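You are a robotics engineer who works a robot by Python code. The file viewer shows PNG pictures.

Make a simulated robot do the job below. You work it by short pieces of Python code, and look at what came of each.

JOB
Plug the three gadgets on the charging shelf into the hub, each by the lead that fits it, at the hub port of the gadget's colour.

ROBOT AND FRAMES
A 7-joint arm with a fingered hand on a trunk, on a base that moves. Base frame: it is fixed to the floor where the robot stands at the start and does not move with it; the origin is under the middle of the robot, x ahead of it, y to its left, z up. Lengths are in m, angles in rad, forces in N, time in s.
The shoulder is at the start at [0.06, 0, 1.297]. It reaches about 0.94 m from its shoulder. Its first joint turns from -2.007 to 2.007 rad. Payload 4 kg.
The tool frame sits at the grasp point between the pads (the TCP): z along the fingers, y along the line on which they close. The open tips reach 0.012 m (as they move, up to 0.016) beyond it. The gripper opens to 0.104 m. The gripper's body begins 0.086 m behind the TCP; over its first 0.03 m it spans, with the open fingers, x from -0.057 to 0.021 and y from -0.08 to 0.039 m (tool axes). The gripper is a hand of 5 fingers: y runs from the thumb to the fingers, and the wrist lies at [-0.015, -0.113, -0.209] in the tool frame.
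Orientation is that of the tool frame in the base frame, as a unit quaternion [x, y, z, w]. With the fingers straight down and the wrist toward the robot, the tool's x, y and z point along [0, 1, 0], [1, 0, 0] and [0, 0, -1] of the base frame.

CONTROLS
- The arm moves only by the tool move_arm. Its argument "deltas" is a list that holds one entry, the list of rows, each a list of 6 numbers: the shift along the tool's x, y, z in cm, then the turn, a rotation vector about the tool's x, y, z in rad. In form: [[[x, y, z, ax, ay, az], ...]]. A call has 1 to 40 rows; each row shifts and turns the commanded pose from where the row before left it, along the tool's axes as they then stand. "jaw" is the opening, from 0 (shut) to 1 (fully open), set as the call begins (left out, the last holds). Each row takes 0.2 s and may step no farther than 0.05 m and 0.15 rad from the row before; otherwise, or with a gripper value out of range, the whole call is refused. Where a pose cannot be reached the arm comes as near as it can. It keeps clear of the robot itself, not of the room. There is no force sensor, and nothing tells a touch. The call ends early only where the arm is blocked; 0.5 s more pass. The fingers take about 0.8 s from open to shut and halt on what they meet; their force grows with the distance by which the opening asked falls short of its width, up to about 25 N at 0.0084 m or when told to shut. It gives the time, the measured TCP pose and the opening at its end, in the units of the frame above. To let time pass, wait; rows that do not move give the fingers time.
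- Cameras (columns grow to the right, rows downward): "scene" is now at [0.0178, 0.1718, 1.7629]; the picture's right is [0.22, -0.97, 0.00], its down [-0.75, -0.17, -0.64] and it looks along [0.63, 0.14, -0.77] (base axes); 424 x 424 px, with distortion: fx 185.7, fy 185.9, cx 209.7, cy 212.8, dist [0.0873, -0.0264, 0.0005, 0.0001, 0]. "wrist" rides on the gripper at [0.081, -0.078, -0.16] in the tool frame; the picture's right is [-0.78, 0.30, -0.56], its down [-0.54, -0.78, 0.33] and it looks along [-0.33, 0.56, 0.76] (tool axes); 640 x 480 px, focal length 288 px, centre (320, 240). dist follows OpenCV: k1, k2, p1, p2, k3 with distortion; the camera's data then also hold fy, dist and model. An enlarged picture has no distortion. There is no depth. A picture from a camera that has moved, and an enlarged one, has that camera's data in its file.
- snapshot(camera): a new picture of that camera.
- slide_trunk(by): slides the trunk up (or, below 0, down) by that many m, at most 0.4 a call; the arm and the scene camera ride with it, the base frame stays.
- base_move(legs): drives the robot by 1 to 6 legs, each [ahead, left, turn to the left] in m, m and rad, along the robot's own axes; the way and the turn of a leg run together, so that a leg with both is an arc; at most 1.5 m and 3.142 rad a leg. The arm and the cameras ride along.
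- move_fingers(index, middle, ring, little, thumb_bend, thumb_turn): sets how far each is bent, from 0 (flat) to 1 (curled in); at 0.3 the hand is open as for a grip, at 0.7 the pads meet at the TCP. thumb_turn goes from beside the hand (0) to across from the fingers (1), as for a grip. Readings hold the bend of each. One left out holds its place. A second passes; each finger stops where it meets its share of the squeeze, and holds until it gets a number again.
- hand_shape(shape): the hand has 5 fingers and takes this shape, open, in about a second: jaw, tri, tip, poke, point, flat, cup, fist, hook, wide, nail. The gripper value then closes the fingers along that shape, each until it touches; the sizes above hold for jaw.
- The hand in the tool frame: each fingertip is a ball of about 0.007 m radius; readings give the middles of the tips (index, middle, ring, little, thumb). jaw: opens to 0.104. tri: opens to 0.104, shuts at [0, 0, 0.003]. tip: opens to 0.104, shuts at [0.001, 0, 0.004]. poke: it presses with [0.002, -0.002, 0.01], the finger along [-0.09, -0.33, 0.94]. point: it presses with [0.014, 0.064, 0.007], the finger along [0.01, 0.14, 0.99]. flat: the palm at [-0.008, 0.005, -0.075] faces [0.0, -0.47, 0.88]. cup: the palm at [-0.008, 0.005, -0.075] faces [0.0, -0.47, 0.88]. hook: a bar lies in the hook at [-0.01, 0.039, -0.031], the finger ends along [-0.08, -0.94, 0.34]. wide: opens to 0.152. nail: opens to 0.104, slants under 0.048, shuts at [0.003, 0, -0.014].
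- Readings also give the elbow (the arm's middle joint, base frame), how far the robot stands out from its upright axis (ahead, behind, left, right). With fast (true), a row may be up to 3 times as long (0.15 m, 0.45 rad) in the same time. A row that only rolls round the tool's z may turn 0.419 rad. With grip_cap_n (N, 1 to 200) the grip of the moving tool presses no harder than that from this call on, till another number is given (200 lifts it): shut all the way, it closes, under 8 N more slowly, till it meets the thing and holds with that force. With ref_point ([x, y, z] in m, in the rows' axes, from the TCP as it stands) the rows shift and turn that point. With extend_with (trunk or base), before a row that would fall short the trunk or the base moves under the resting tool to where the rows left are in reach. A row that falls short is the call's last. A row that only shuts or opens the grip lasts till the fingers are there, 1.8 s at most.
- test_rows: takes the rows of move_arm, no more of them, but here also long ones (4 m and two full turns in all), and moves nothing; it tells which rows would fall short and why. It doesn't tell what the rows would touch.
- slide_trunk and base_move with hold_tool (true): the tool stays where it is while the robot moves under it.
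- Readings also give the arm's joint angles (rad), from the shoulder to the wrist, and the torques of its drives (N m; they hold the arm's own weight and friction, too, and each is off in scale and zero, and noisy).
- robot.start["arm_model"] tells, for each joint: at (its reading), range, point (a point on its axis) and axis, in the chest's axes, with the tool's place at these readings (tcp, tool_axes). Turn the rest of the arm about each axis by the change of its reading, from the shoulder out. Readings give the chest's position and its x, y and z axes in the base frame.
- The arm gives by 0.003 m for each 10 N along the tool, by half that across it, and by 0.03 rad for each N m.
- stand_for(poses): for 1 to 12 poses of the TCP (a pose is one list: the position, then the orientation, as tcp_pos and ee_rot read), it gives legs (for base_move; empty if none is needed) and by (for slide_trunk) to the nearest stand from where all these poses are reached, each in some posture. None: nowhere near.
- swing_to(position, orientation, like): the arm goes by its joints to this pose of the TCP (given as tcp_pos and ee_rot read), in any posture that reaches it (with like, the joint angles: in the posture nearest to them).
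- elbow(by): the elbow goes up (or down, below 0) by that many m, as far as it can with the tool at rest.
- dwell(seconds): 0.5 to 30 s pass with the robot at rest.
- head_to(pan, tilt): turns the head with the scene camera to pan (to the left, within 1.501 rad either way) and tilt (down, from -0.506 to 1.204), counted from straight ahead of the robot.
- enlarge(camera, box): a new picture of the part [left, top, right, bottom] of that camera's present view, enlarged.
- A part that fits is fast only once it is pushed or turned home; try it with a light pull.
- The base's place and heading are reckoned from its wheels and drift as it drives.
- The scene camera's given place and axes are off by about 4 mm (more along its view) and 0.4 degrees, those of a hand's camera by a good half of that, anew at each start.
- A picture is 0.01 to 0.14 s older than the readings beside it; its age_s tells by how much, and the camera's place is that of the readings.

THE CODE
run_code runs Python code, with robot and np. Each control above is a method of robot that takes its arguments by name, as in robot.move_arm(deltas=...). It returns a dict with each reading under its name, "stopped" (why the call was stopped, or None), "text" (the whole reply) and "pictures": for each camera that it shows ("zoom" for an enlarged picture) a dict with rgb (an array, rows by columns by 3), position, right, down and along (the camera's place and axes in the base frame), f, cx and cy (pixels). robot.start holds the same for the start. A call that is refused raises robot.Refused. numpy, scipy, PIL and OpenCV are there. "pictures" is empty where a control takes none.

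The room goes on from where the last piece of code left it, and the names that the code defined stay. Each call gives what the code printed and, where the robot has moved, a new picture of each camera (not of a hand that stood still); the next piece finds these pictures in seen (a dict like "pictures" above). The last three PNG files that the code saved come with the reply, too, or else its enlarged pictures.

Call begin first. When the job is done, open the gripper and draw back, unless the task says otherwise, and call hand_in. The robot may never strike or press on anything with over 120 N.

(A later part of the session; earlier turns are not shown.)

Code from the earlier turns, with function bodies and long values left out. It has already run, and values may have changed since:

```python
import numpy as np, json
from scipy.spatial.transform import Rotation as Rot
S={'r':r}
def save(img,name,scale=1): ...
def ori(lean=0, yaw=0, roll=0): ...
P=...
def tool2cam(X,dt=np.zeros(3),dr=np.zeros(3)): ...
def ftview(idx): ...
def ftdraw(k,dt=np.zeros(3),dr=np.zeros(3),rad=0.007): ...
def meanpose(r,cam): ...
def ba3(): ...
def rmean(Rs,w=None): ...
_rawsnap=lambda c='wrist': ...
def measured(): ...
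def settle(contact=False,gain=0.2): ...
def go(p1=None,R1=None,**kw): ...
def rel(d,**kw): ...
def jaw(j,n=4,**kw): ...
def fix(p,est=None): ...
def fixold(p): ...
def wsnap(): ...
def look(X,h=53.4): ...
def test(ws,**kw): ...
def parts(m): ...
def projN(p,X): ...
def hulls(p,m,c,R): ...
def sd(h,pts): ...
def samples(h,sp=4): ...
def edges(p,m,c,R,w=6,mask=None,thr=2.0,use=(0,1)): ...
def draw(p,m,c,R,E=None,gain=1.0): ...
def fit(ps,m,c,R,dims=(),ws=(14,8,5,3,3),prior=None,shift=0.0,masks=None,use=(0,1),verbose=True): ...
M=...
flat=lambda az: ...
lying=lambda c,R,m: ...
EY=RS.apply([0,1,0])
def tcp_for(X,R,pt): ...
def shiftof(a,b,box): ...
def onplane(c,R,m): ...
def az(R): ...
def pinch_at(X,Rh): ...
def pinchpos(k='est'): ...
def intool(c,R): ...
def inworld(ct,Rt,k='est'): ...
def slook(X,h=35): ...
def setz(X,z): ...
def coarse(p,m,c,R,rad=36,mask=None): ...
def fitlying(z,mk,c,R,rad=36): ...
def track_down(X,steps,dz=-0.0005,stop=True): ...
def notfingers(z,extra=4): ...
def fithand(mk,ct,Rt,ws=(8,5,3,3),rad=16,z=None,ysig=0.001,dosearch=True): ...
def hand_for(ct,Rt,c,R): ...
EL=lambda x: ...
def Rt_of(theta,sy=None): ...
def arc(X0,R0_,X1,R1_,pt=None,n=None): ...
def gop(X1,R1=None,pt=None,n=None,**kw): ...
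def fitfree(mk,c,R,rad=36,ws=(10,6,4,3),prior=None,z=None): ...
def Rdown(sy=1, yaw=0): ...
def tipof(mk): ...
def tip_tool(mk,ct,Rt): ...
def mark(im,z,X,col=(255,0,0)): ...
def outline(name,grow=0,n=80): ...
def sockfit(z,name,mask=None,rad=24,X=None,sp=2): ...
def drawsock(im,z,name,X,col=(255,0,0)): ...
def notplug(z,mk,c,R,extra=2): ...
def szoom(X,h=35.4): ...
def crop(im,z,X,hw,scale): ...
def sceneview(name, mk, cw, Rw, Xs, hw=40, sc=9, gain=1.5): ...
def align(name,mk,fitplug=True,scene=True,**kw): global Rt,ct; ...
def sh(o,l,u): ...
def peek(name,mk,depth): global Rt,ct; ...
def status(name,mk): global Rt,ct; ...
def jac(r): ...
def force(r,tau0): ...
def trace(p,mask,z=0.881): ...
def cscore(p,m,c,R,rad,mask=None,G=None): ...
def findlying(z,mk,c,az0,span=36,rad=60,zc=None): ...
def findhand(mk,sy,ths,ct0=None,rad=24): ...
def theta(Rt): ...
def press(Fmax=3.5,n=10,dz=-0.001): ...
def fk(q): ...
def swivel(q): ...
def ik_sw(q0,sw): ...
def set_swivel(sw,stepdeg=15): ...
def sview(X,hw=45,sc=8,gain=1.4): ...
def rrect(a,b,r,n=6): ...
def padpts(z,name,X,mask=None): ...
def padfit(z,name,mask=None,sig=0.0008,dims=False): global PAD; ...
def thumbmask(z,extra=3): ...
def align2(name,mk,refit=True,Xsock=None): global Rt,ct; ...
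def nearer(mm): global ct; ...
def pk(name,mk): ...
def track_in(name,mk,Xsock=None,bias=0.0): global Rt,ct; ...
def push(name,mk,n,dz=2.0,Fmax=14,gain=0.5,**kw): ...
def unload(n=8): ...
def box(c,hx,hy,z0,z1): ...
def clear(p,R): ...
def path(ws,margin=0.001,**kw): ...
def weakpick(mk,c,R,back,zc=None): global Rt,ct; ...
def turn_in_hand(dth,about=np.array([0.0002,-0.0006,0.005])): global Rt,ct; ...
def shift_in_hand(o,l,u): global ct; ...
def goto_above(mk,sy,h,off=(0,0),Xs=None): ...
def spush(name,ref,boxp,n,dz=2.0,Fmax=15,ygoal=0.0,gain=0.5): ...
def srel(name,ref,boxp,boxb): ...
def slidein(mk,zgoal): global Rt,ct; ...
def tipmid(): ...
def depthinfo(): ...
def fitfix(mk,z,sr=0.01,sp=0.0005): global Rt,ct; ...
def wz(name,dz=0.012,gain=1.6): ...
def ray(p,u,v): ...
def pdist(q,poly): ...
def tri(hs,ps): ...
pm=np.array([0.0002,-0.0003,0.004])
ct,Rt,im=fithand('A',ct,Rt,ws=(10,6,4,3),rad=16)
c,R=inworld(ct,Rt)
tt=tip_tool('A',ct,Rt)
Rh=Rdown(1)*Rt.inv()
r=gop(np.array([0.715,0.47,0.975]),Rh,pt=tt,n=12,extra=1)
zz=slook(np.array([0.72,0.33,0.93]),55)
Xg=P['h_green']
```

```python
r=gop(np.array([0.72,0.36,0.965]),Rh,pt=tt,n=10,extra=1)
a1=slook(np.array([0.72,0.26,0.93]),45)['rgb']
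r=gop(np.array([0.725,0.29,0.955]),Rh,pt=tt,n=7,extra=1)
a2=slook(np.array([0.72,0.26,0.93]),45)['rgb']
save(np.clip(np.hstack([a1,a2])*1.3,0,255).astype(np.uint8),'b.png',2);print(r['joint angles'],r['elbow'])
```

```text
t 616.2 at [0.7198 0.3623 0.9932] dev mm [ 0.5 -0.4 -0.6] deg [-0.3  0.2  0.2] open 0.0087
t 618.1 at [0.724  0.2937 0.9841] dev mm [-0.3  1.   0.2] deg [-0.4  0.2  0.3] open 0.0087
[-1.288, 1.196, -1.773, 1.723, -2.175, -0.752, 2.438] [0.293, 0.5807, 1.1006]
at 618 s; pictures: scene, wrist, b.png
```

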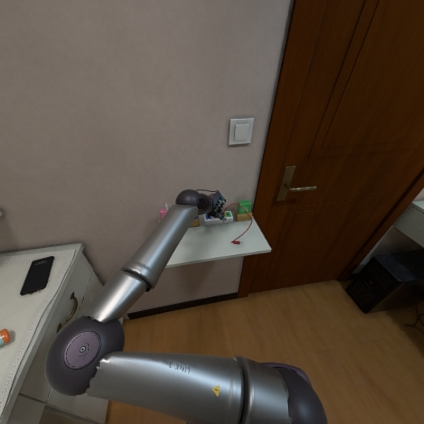

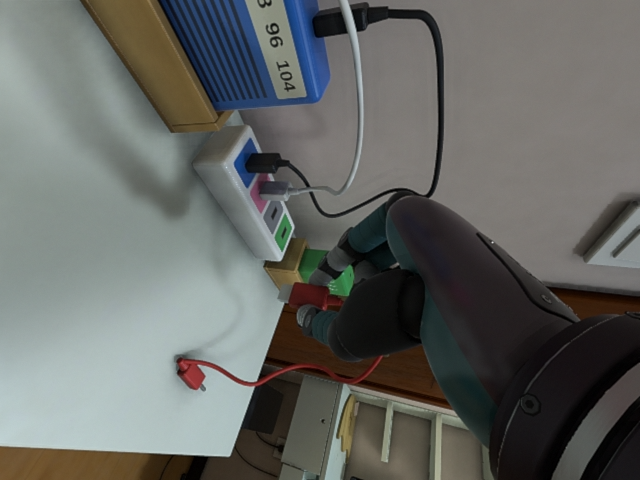

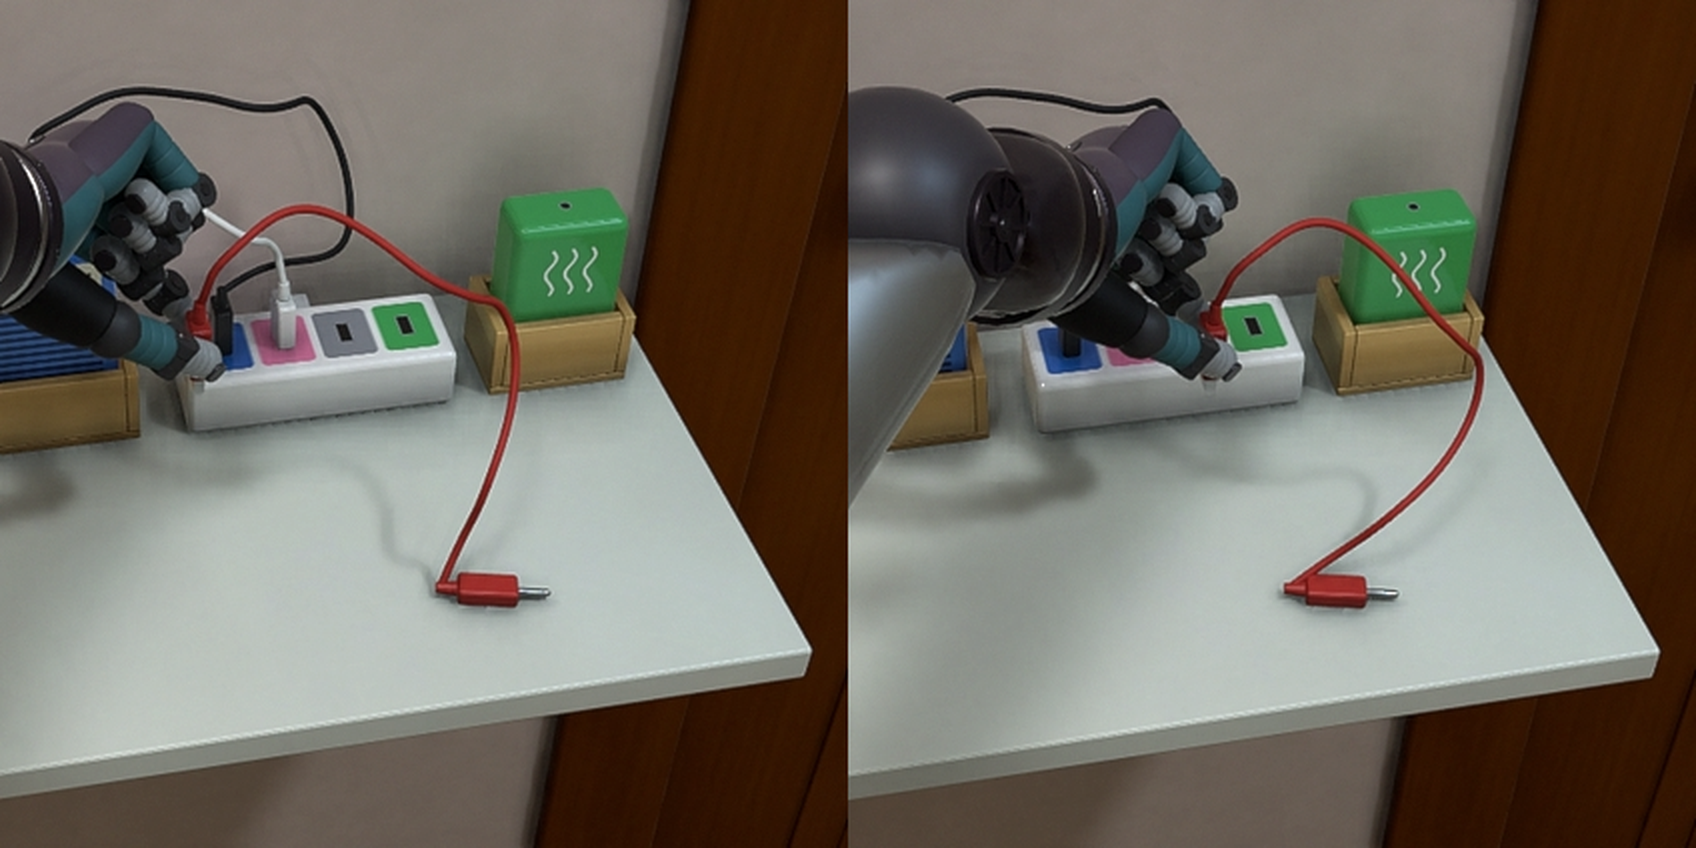

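```python
r=gop(Xg+sh(-75,-3,32),Rh,pt=tt,n=5)
r=gop(Xg+sh(-35,-3,32),Rh,pt=tt,n=6,extra=1)
a1=slook(np.array([0.78,0.28,0.96]),35)['rgb'];w1=wsnap()['rgb']
r=gop(Xg+sh(0,0,30),Rh,pt=tt,n=7,extra=1)
a2=slook(np.array([0.78,0.28,0.96]),35)['rgb']
save(np.clip(np.hstack([a1,a2])*1.3,0,255).astype(np.uint8),'b.png',2);save(w1,'a.png',1.3)
```

```text
t 619.6 at [0.7384 0.2461 0.9722] dev mm [ 1.1  0.  -0.3] deg [ 0.  -0.2  0.2] open 0.0087
t 621.3 at [0.7767 0.2481 0.9727] dev mm [-0.5 -0.4  0.2] deg [-0.1 -0.1  0.1] open 0.0087
t 623.4 at [0.8125 0.2532 0.9689] dev mm [ 0.5 -0.3 -1.6] deg [-0.  -0.2  0.1] open 0.0087
at 623 s; pictures: scene, wrist, b.png, a.png
```

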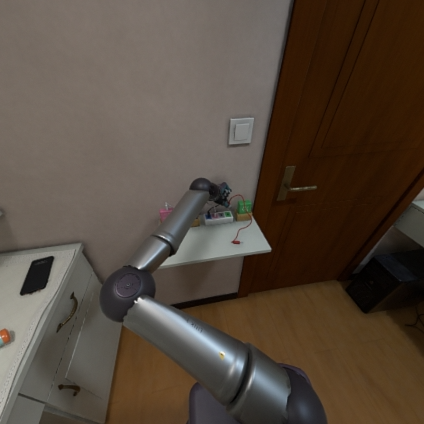

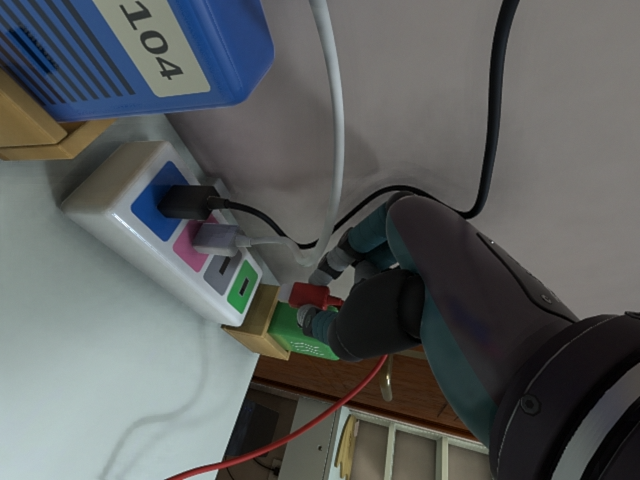

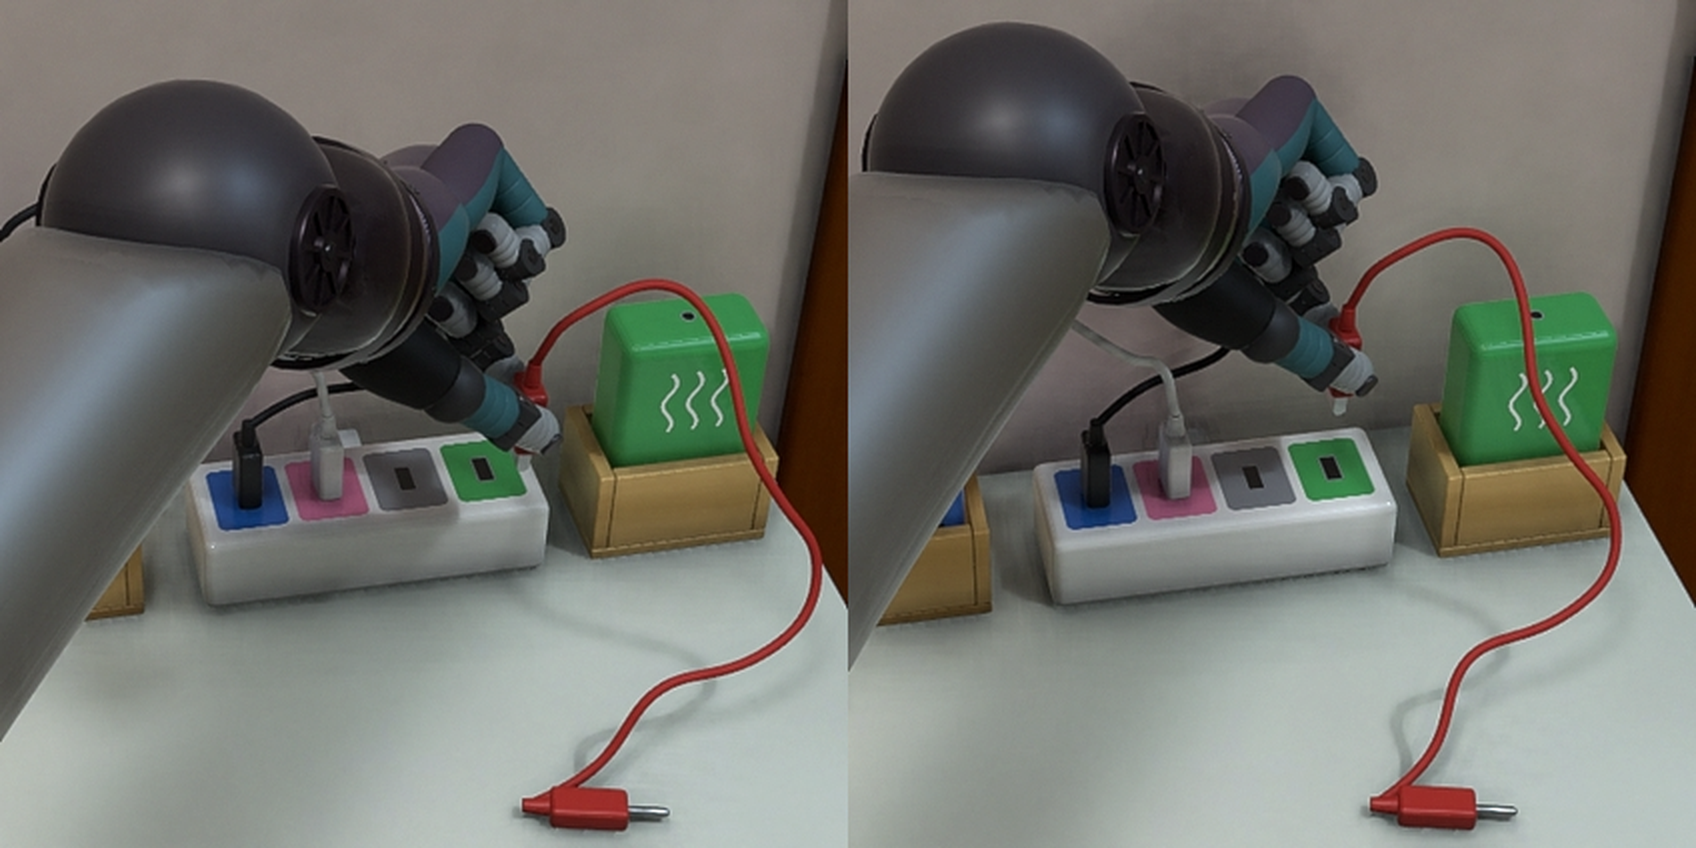

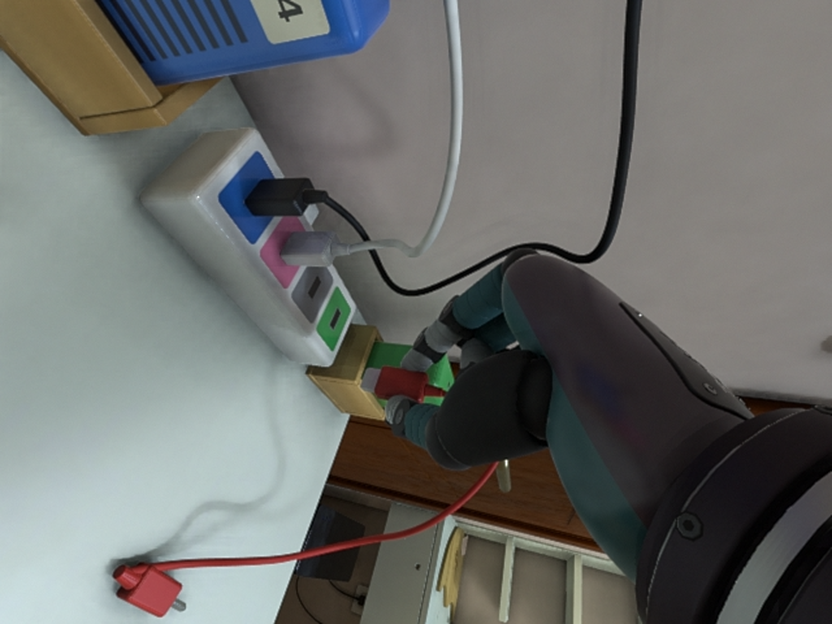

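```python
r=gop(Xg+sh(0,0,11),Rh,pt=tt,n=6,extra=2)
ct0,Rt0=ct.copy(),Rt
z=look(Xg+[0,0,0.014]);save(np.clip(z['rgb']*1.4,0,255).astype(np.uint8),'c.png',1.3)
d=align('h_green','A',fitplug=False)
```

```text
t 625.0 at [0.8126 0.2539 0.9519] dev mm [0.6 0.3 0.4] deg [-0.  -0.2  0.1] open 0.0085
tip-socket mm (out,left,up) [ 0.53  0.24 11.23] tilt deg [ 0.1 -0. ] yaw 0.0 sock-map [-0.1 -0.1 -0. ] score 0.50
at 625 s; pictures: scene, wrist, c.png, a.png, b.png
```

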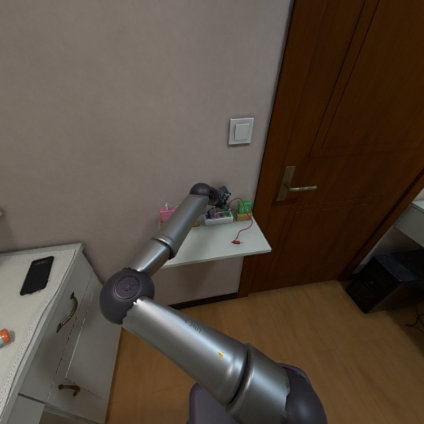

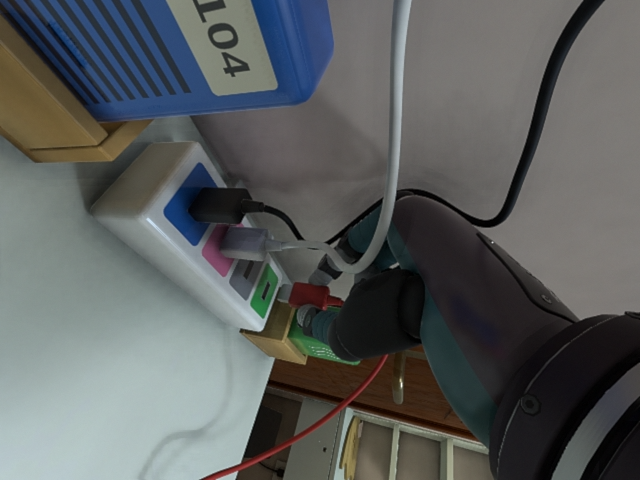

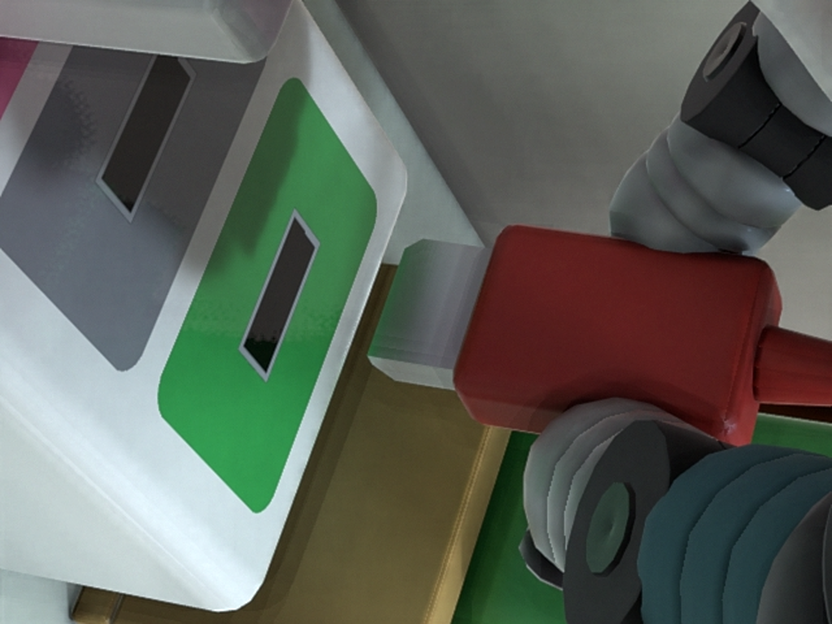

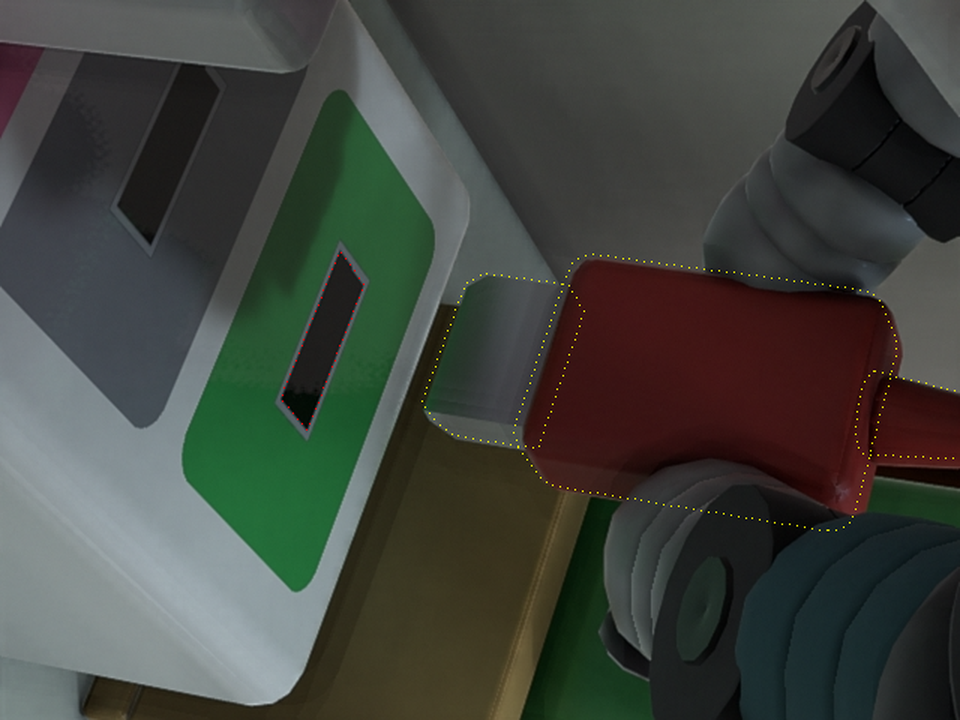

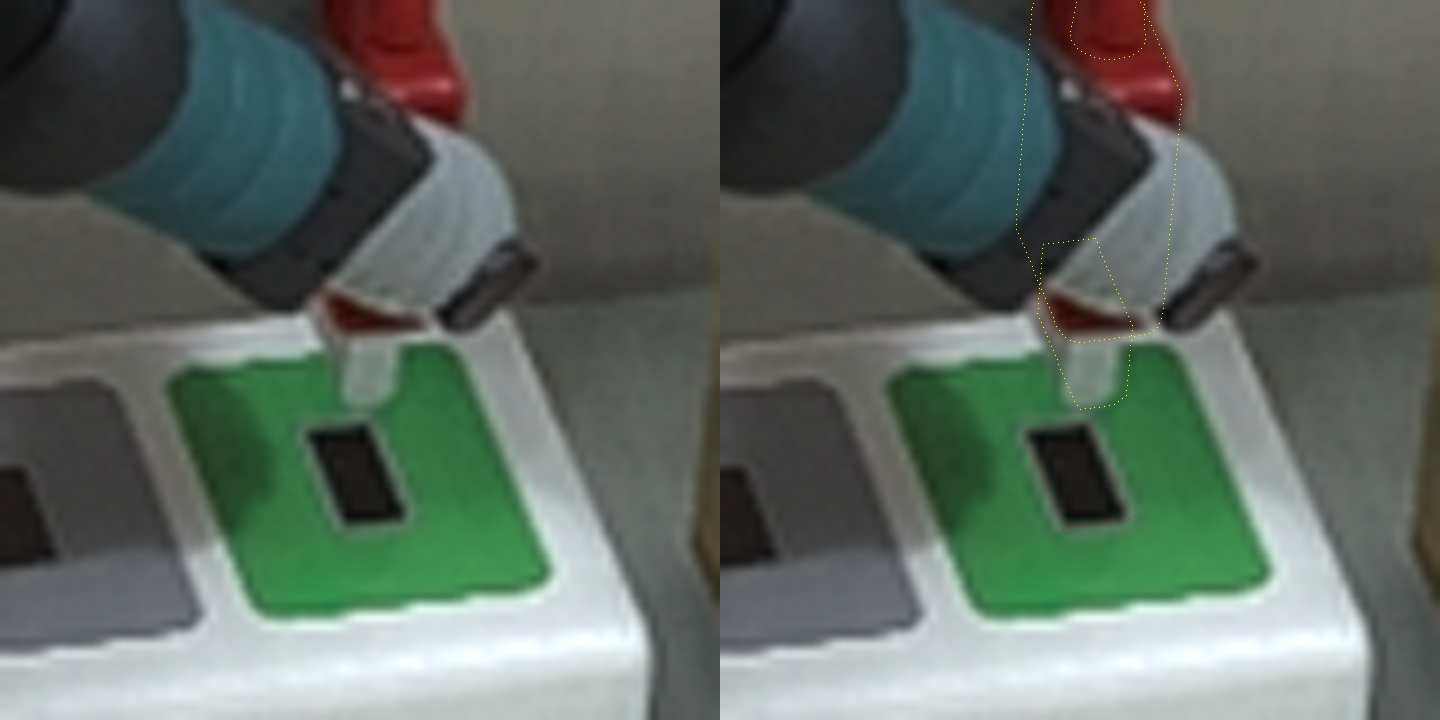

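```python
turn_in_hand(2.6);fitfix('A',S['z'],sr=0.03)
d=align('h_green','A',fitplug=False)
goto_above('A',1,2.5)
d=align('h_green','A',fitplug=False)
```

```text
[ 1.9 -0.   6.6] 44.22477316505047
tip-socket mm (out,left,up) [-0.    1.02 11.85] tilt deg [-0.4  2.6] yaw 0.2 sock-map [-0.1 -0.1 -0. ] score 0.49
t 626.3 at [0.8124 0.2542 0.942 ] dev mm [ 0.4  0.3 -0.2] deg [-0.   0.2 -0.2] open 0.0085
tip-socket mm (out,left,up) [-0.59 -0.08  1.65] tilt deg [-0.2  0. ] yaw -0.1 sock-map [0.4 0.1 0.6] score 0.27
at 626 s; pictures: scene, wrist, a.png, b.png
```

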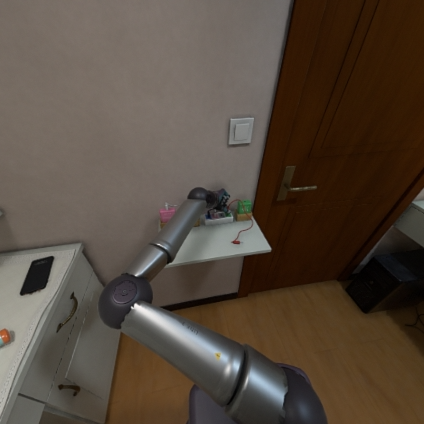

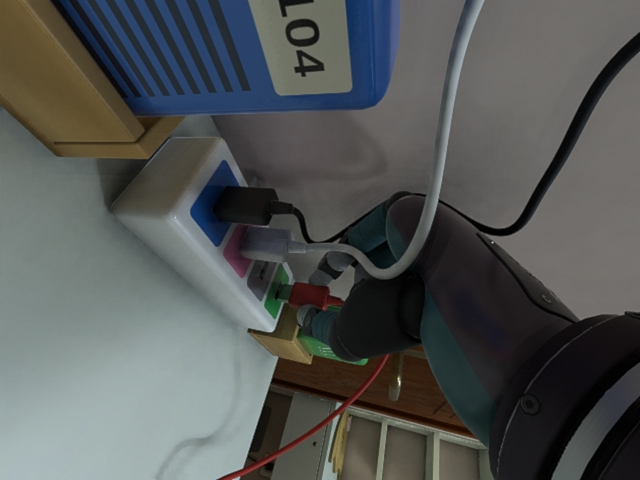

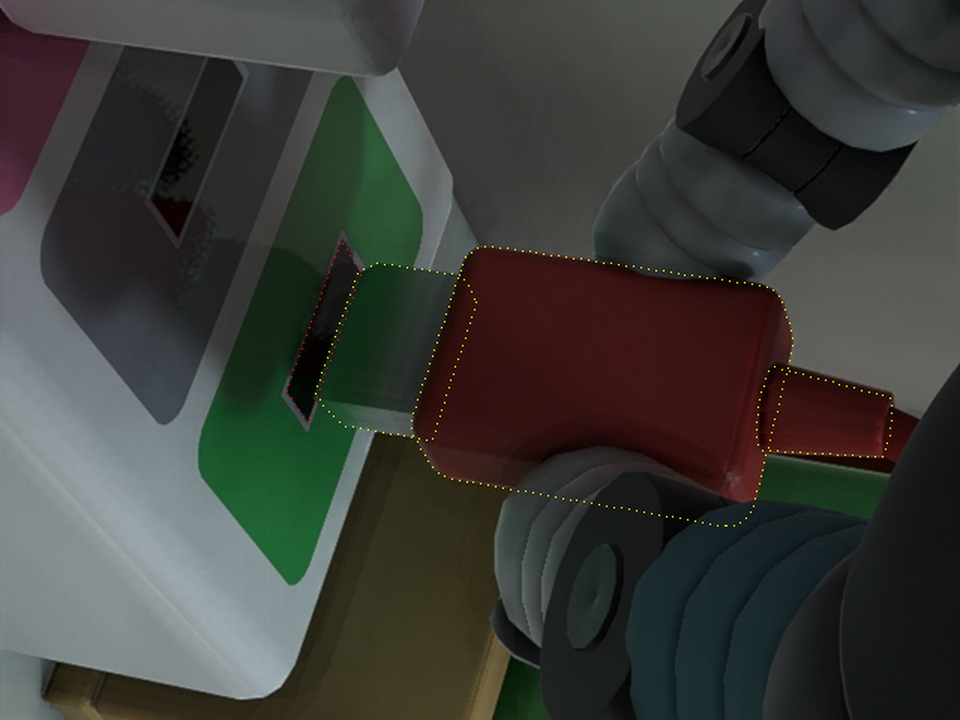

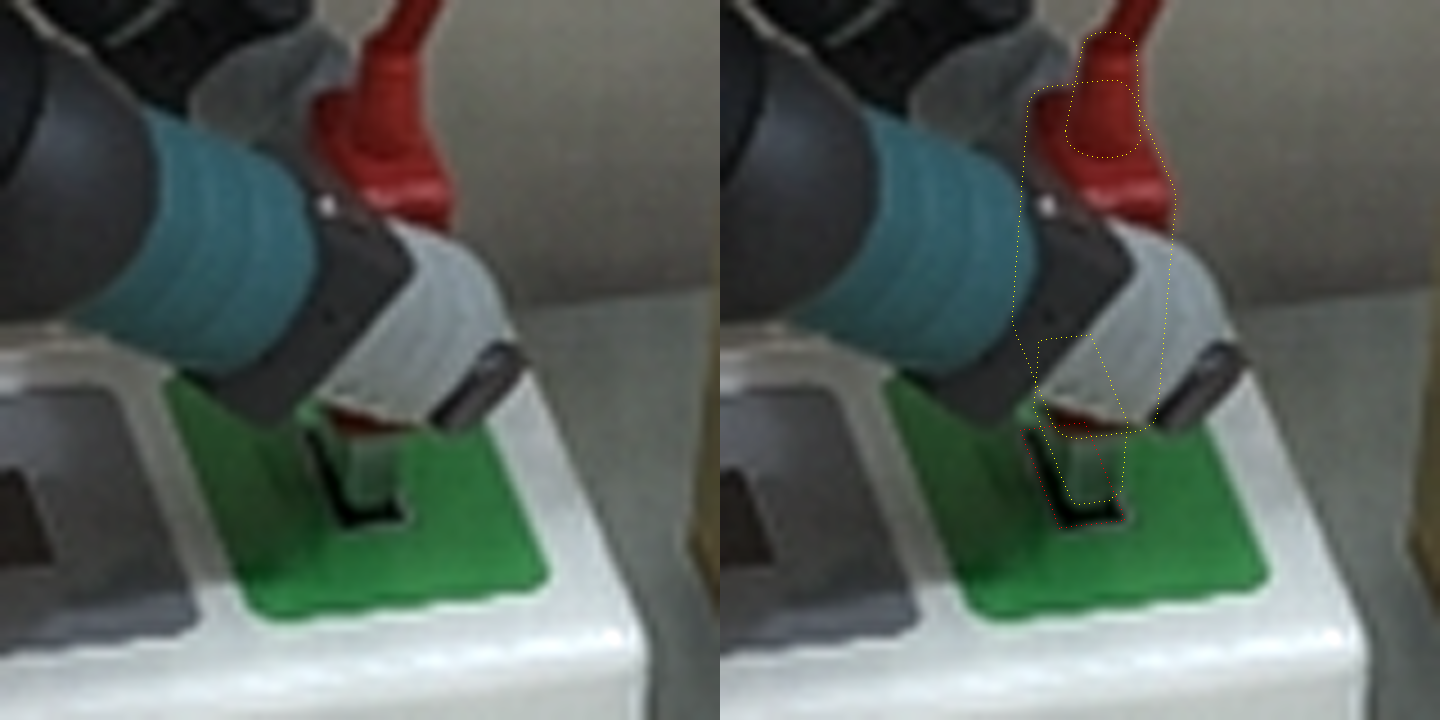

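```python
r=rel(sh(0.4,-0.4,-0.3),step=0.001,extra=2,contact=True)
tau0=np.array(S['r']['joint torques'])
for k in range(2):
    r=rel(sh(0,0,-1.8),step=0.001,extra=1,contact=True);print(force(r,tau0).round(1))
pk('h_green','A')
```

```text
t 627.2 at [0.8127 0.2538 0.942 ] dev mm [0.2 0.2 0.2] deg [-0.   0.1 -0.1] open 0.0085
t 627.9 at [0.8129 0.2538 0.9399] dev mm [ 0.4  0.2 -0.1] deg [-0.   0.2 -0.2] open 0.0085
[-2.1  0.6  1.4]
t 628.7 at [0.8124 0.2538 0.9386] dev mm [-0.   0.2  0.5] deg [-0.   0.2 -0.2] open 0.0085
[-1.8  0.4  2.6]
face-socket (nominal) [-0.4 -0.4  7.3] force [-1.8  0.4  2.6]
at 629 s; pictures: scene, wrist, a.png
```

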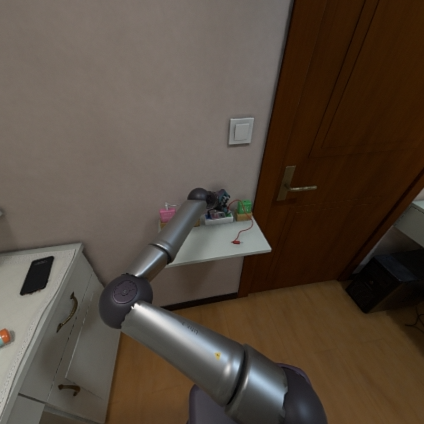

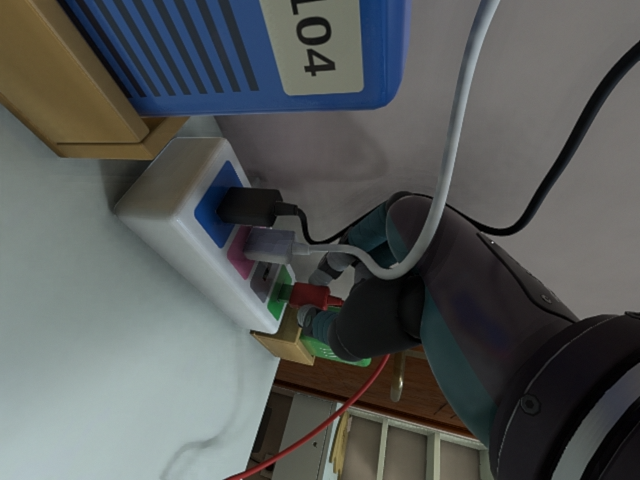

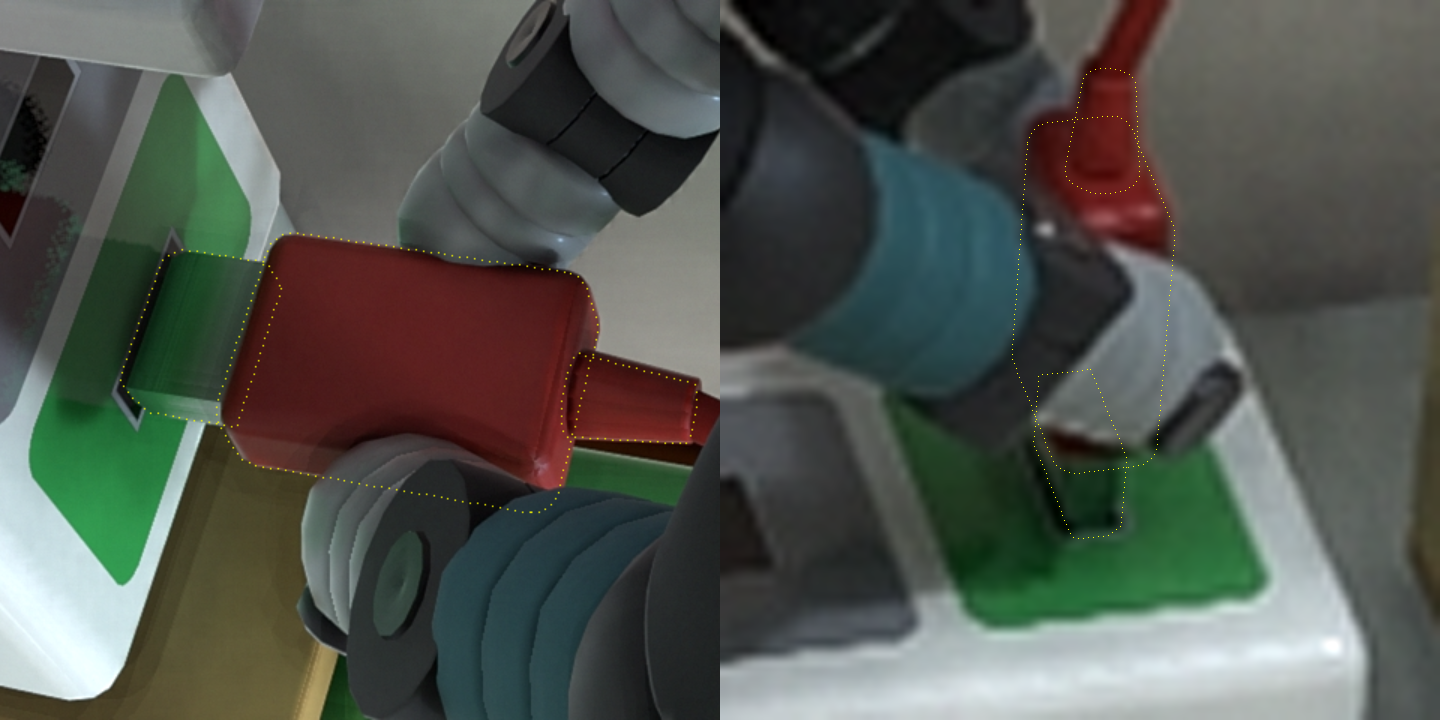

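```python
for k in range(2):
    r=rel(sh(0,0.1,-1.5),step=0.001,extra=1,contact=True);print(force(r,tau0).round(1))
pk('h_green','A')
```

```text
t 629.8 at [0.813  0.2553 0.9382] dev mm [0.5 1.6 1.5] deg [-0.   0.1 -0.1] open 0.0084
[0.2 0.4 3.6]
t 631.3 at [0.8123 0.2542 0.9361] dev mm [-0.2  0.4  0.9] deg [ 0.   0.1 -0. ] open 0.0086
[-1.3  0.4  4.2]
face-socket (nominal) [-0.5  0.1  4.7] force [-1.3  0.4  4.2]
at 631 s; pictures: scene, wrist, a.png
```

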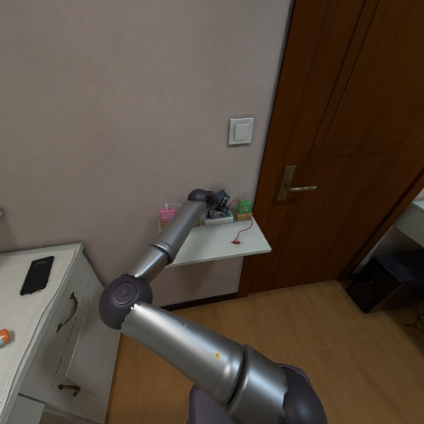

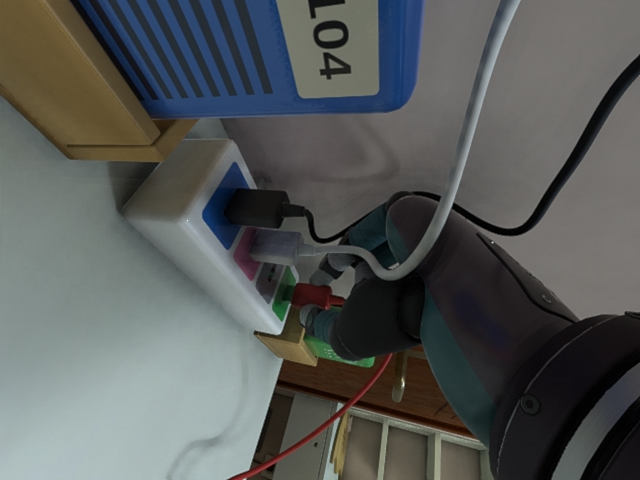

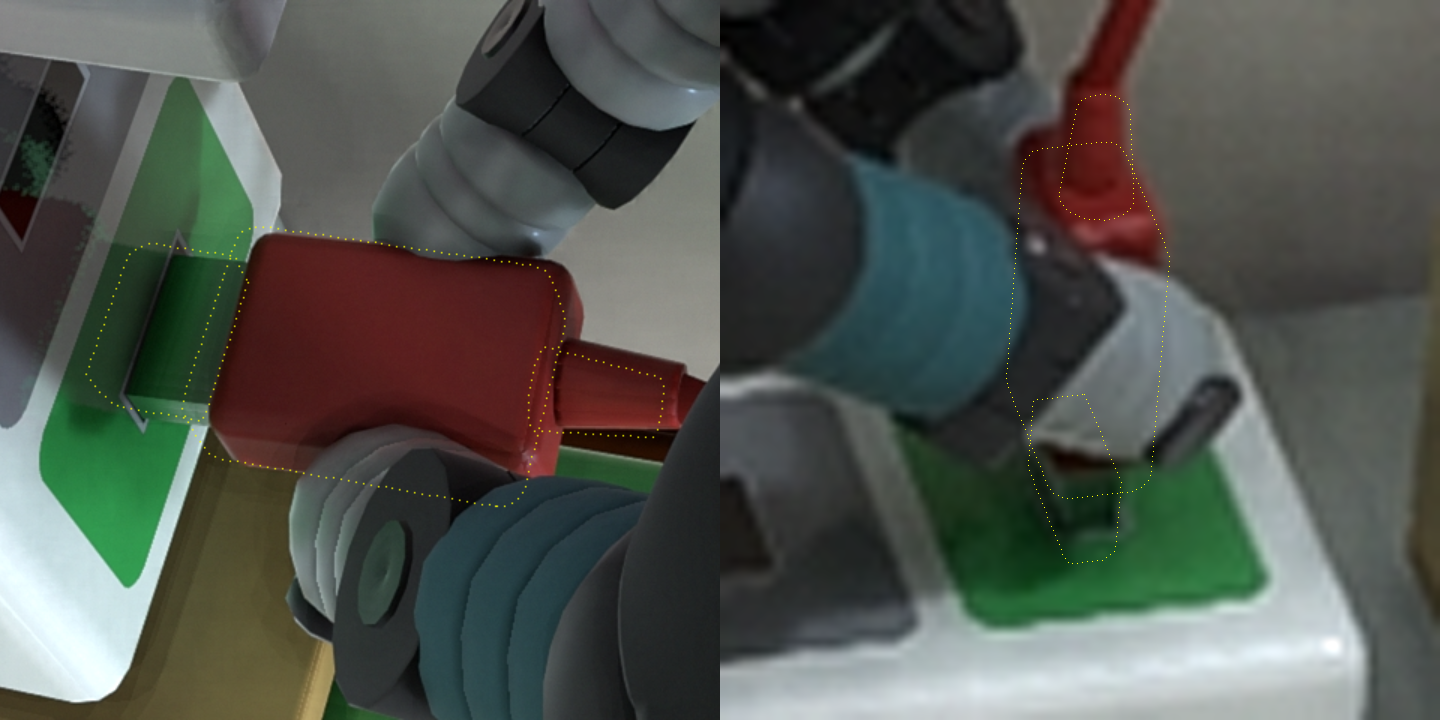

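```python
for k in range(3):
    r=rel(sh(-0.25,-0.2,-2),step=0.001,extra=1,contact=True);F=force(r,tau0);print(F.round(1))
    if F[2]>14: break
pk('h_green','A')
```

```text
t 632.2 at [0.8129 0.2544 0.9355] dev mm [0.7 0.8 2.3] deg [-0.1  0.  -0.1] open 0.0069
[-1.5  1.6  6.9]
t 633.2 at [0.8135 0.2547 0.9347] dev mm [1.5 1.3 3.5] deg [-0.1 -0.1 -0. ] open 0.0069
[-1.2  1.5  9.1]
t 634.1 at [0.8135 0.2539 0.9335] dev mm [1.8 0.7 4.3] deg [-0.1 -0.2 -0.1] open 0.0068
[ 0.6  1.  10.3]
face-socket (nominal) [ 0.9 -0.4  2.1] force [ 0.6  1.  10.3]
at 634 s; pictures: scene, wrist, a.png
```

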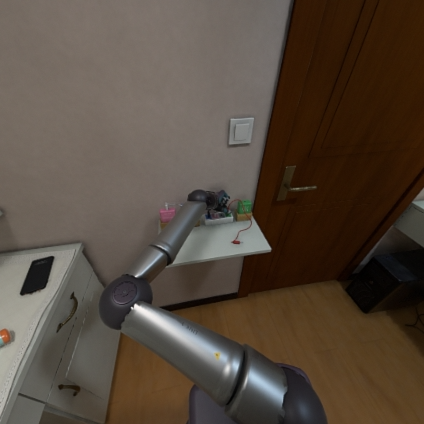

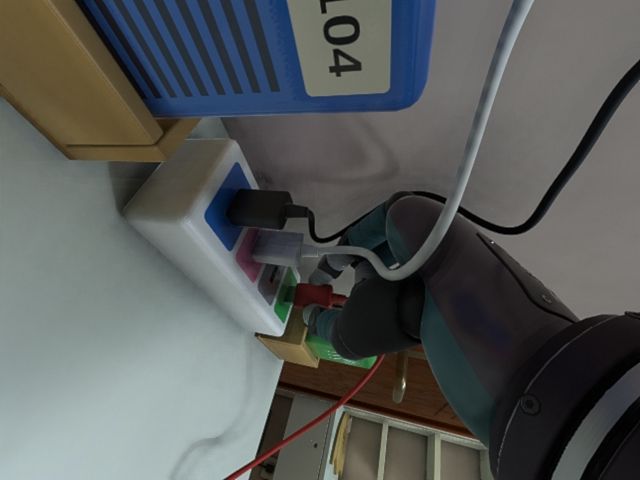

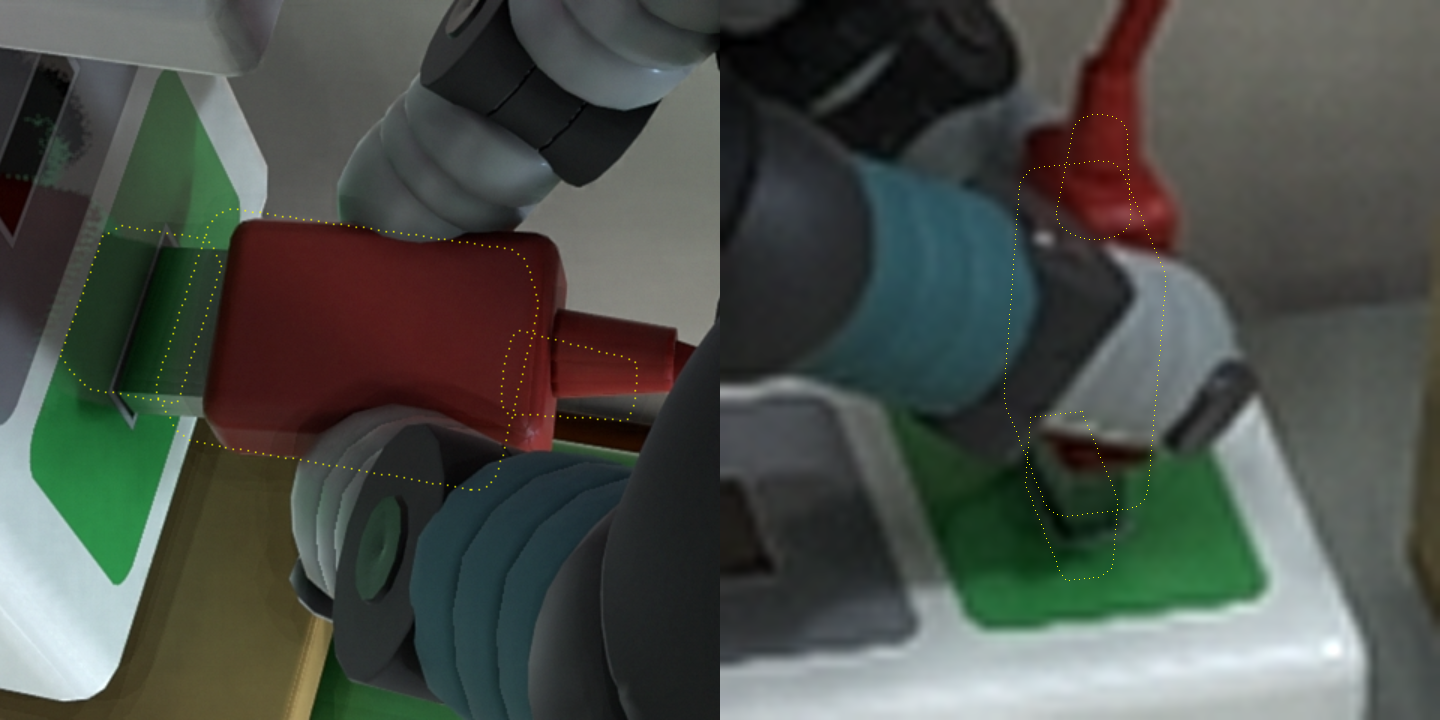

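```python
for k in range(2):
    r=rel(sh(-1.1,0.2,0.3),step=0.001,extra=1,contact=True);F=force(r,tau0);print(F.round(1))
shift_in_hand(0.5,0,3);status('h_green','A');pk('h_green','A')
```

```text
t 634.8 at [0.8132 0.2541 0.9335] dev mm [2.6 0.8 4. ] deg [-0.1 -0.2 -0. ] open 0.0068
[3.2 0.2 8.8]
t 635.5 at [0.813  0.2546 0.934 ] dev mm [3.5 1.2 4.2] deg [-0.1 -0.3  0. ] open 0.0068
[ 4.2 -0.6  7.9]
in tool mm [-0.7  1.8  5.9] theta 45.8 yskew -9.2 roll -6.3
face-socket mm [ 1.1 -0.6  5.8] tilt(tip out,left) deg [-5.9  1.6] tau [-0.65, -16.0, -5.79, 0.39, -0.2, -1.0, 0.03]
face-socket (nominal) [ 0.7 -0.7  5.1] force [ 4.2 -0.6  7.9]
at 636 s; pictures: scene, wrist, a.png
```

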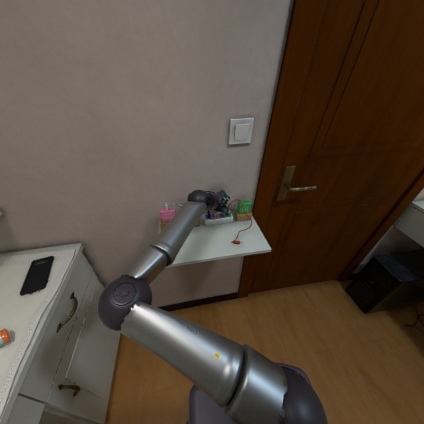

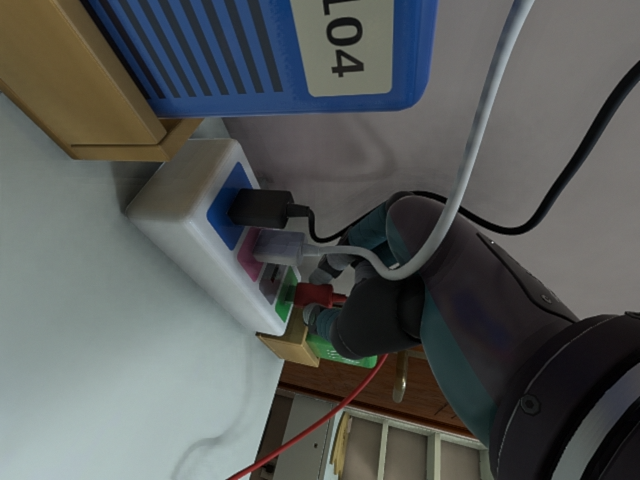

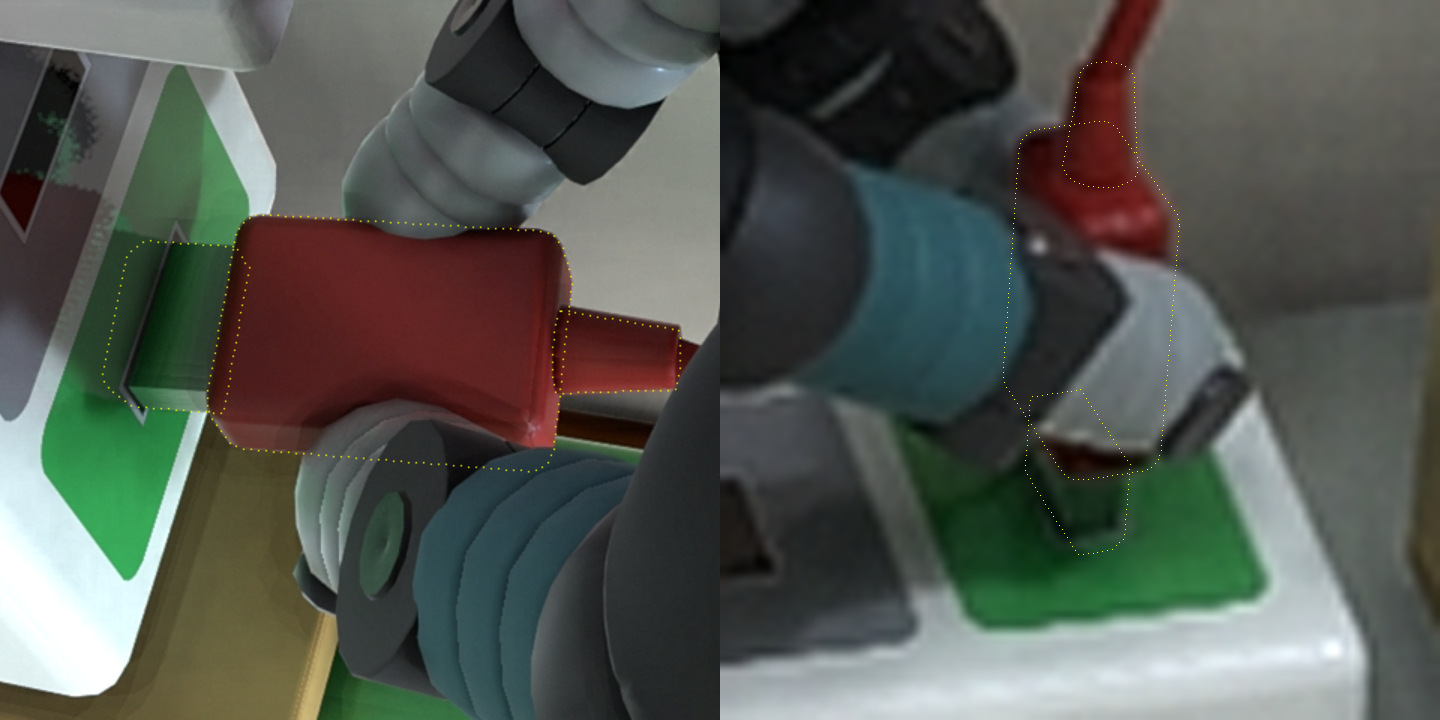

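```python
def rot_about(axis,deg,pt,d=(0,0,0),n=4):
    cp,cR=S['cmd'];X=cp+cR.apply(pt)
    return gop(X+sh(*d),Rot.from_rotvec(np.radians(deg)*np.array(axis))*cR,pt=pt,n=n,extra=1,contact=True)
r=rot_about(EY,-5,pm,d=(0.3,0,0));print(force(r,tau0).round(1))
status('h_green','A');pk('h_green','A')
```

```text
t 636.7 at [0.8117 0.254  0.9337] dev mm [2.1 0.6 3.9] deg [-0.1  0.   0.2] open 0.0068
[1.2 0.8 9.4]
in tool mm [-0.8  1.9  5.9] theta 45.4 yskew -11.1 roll -5.8
face-socket mm [ 0.8 -1.2  5.7] tilt(tip out,left) deg [-3.1  1.2] tau [-0.18, -15.39, -5.32, 0.45, -0.11, -0.77, 0.01]
face-socket (nominal) [ 0.4 -1.3  5. ] force [1.2 0.8 9.4]
at 637 s; pictures: scene, wrist, a.png
```

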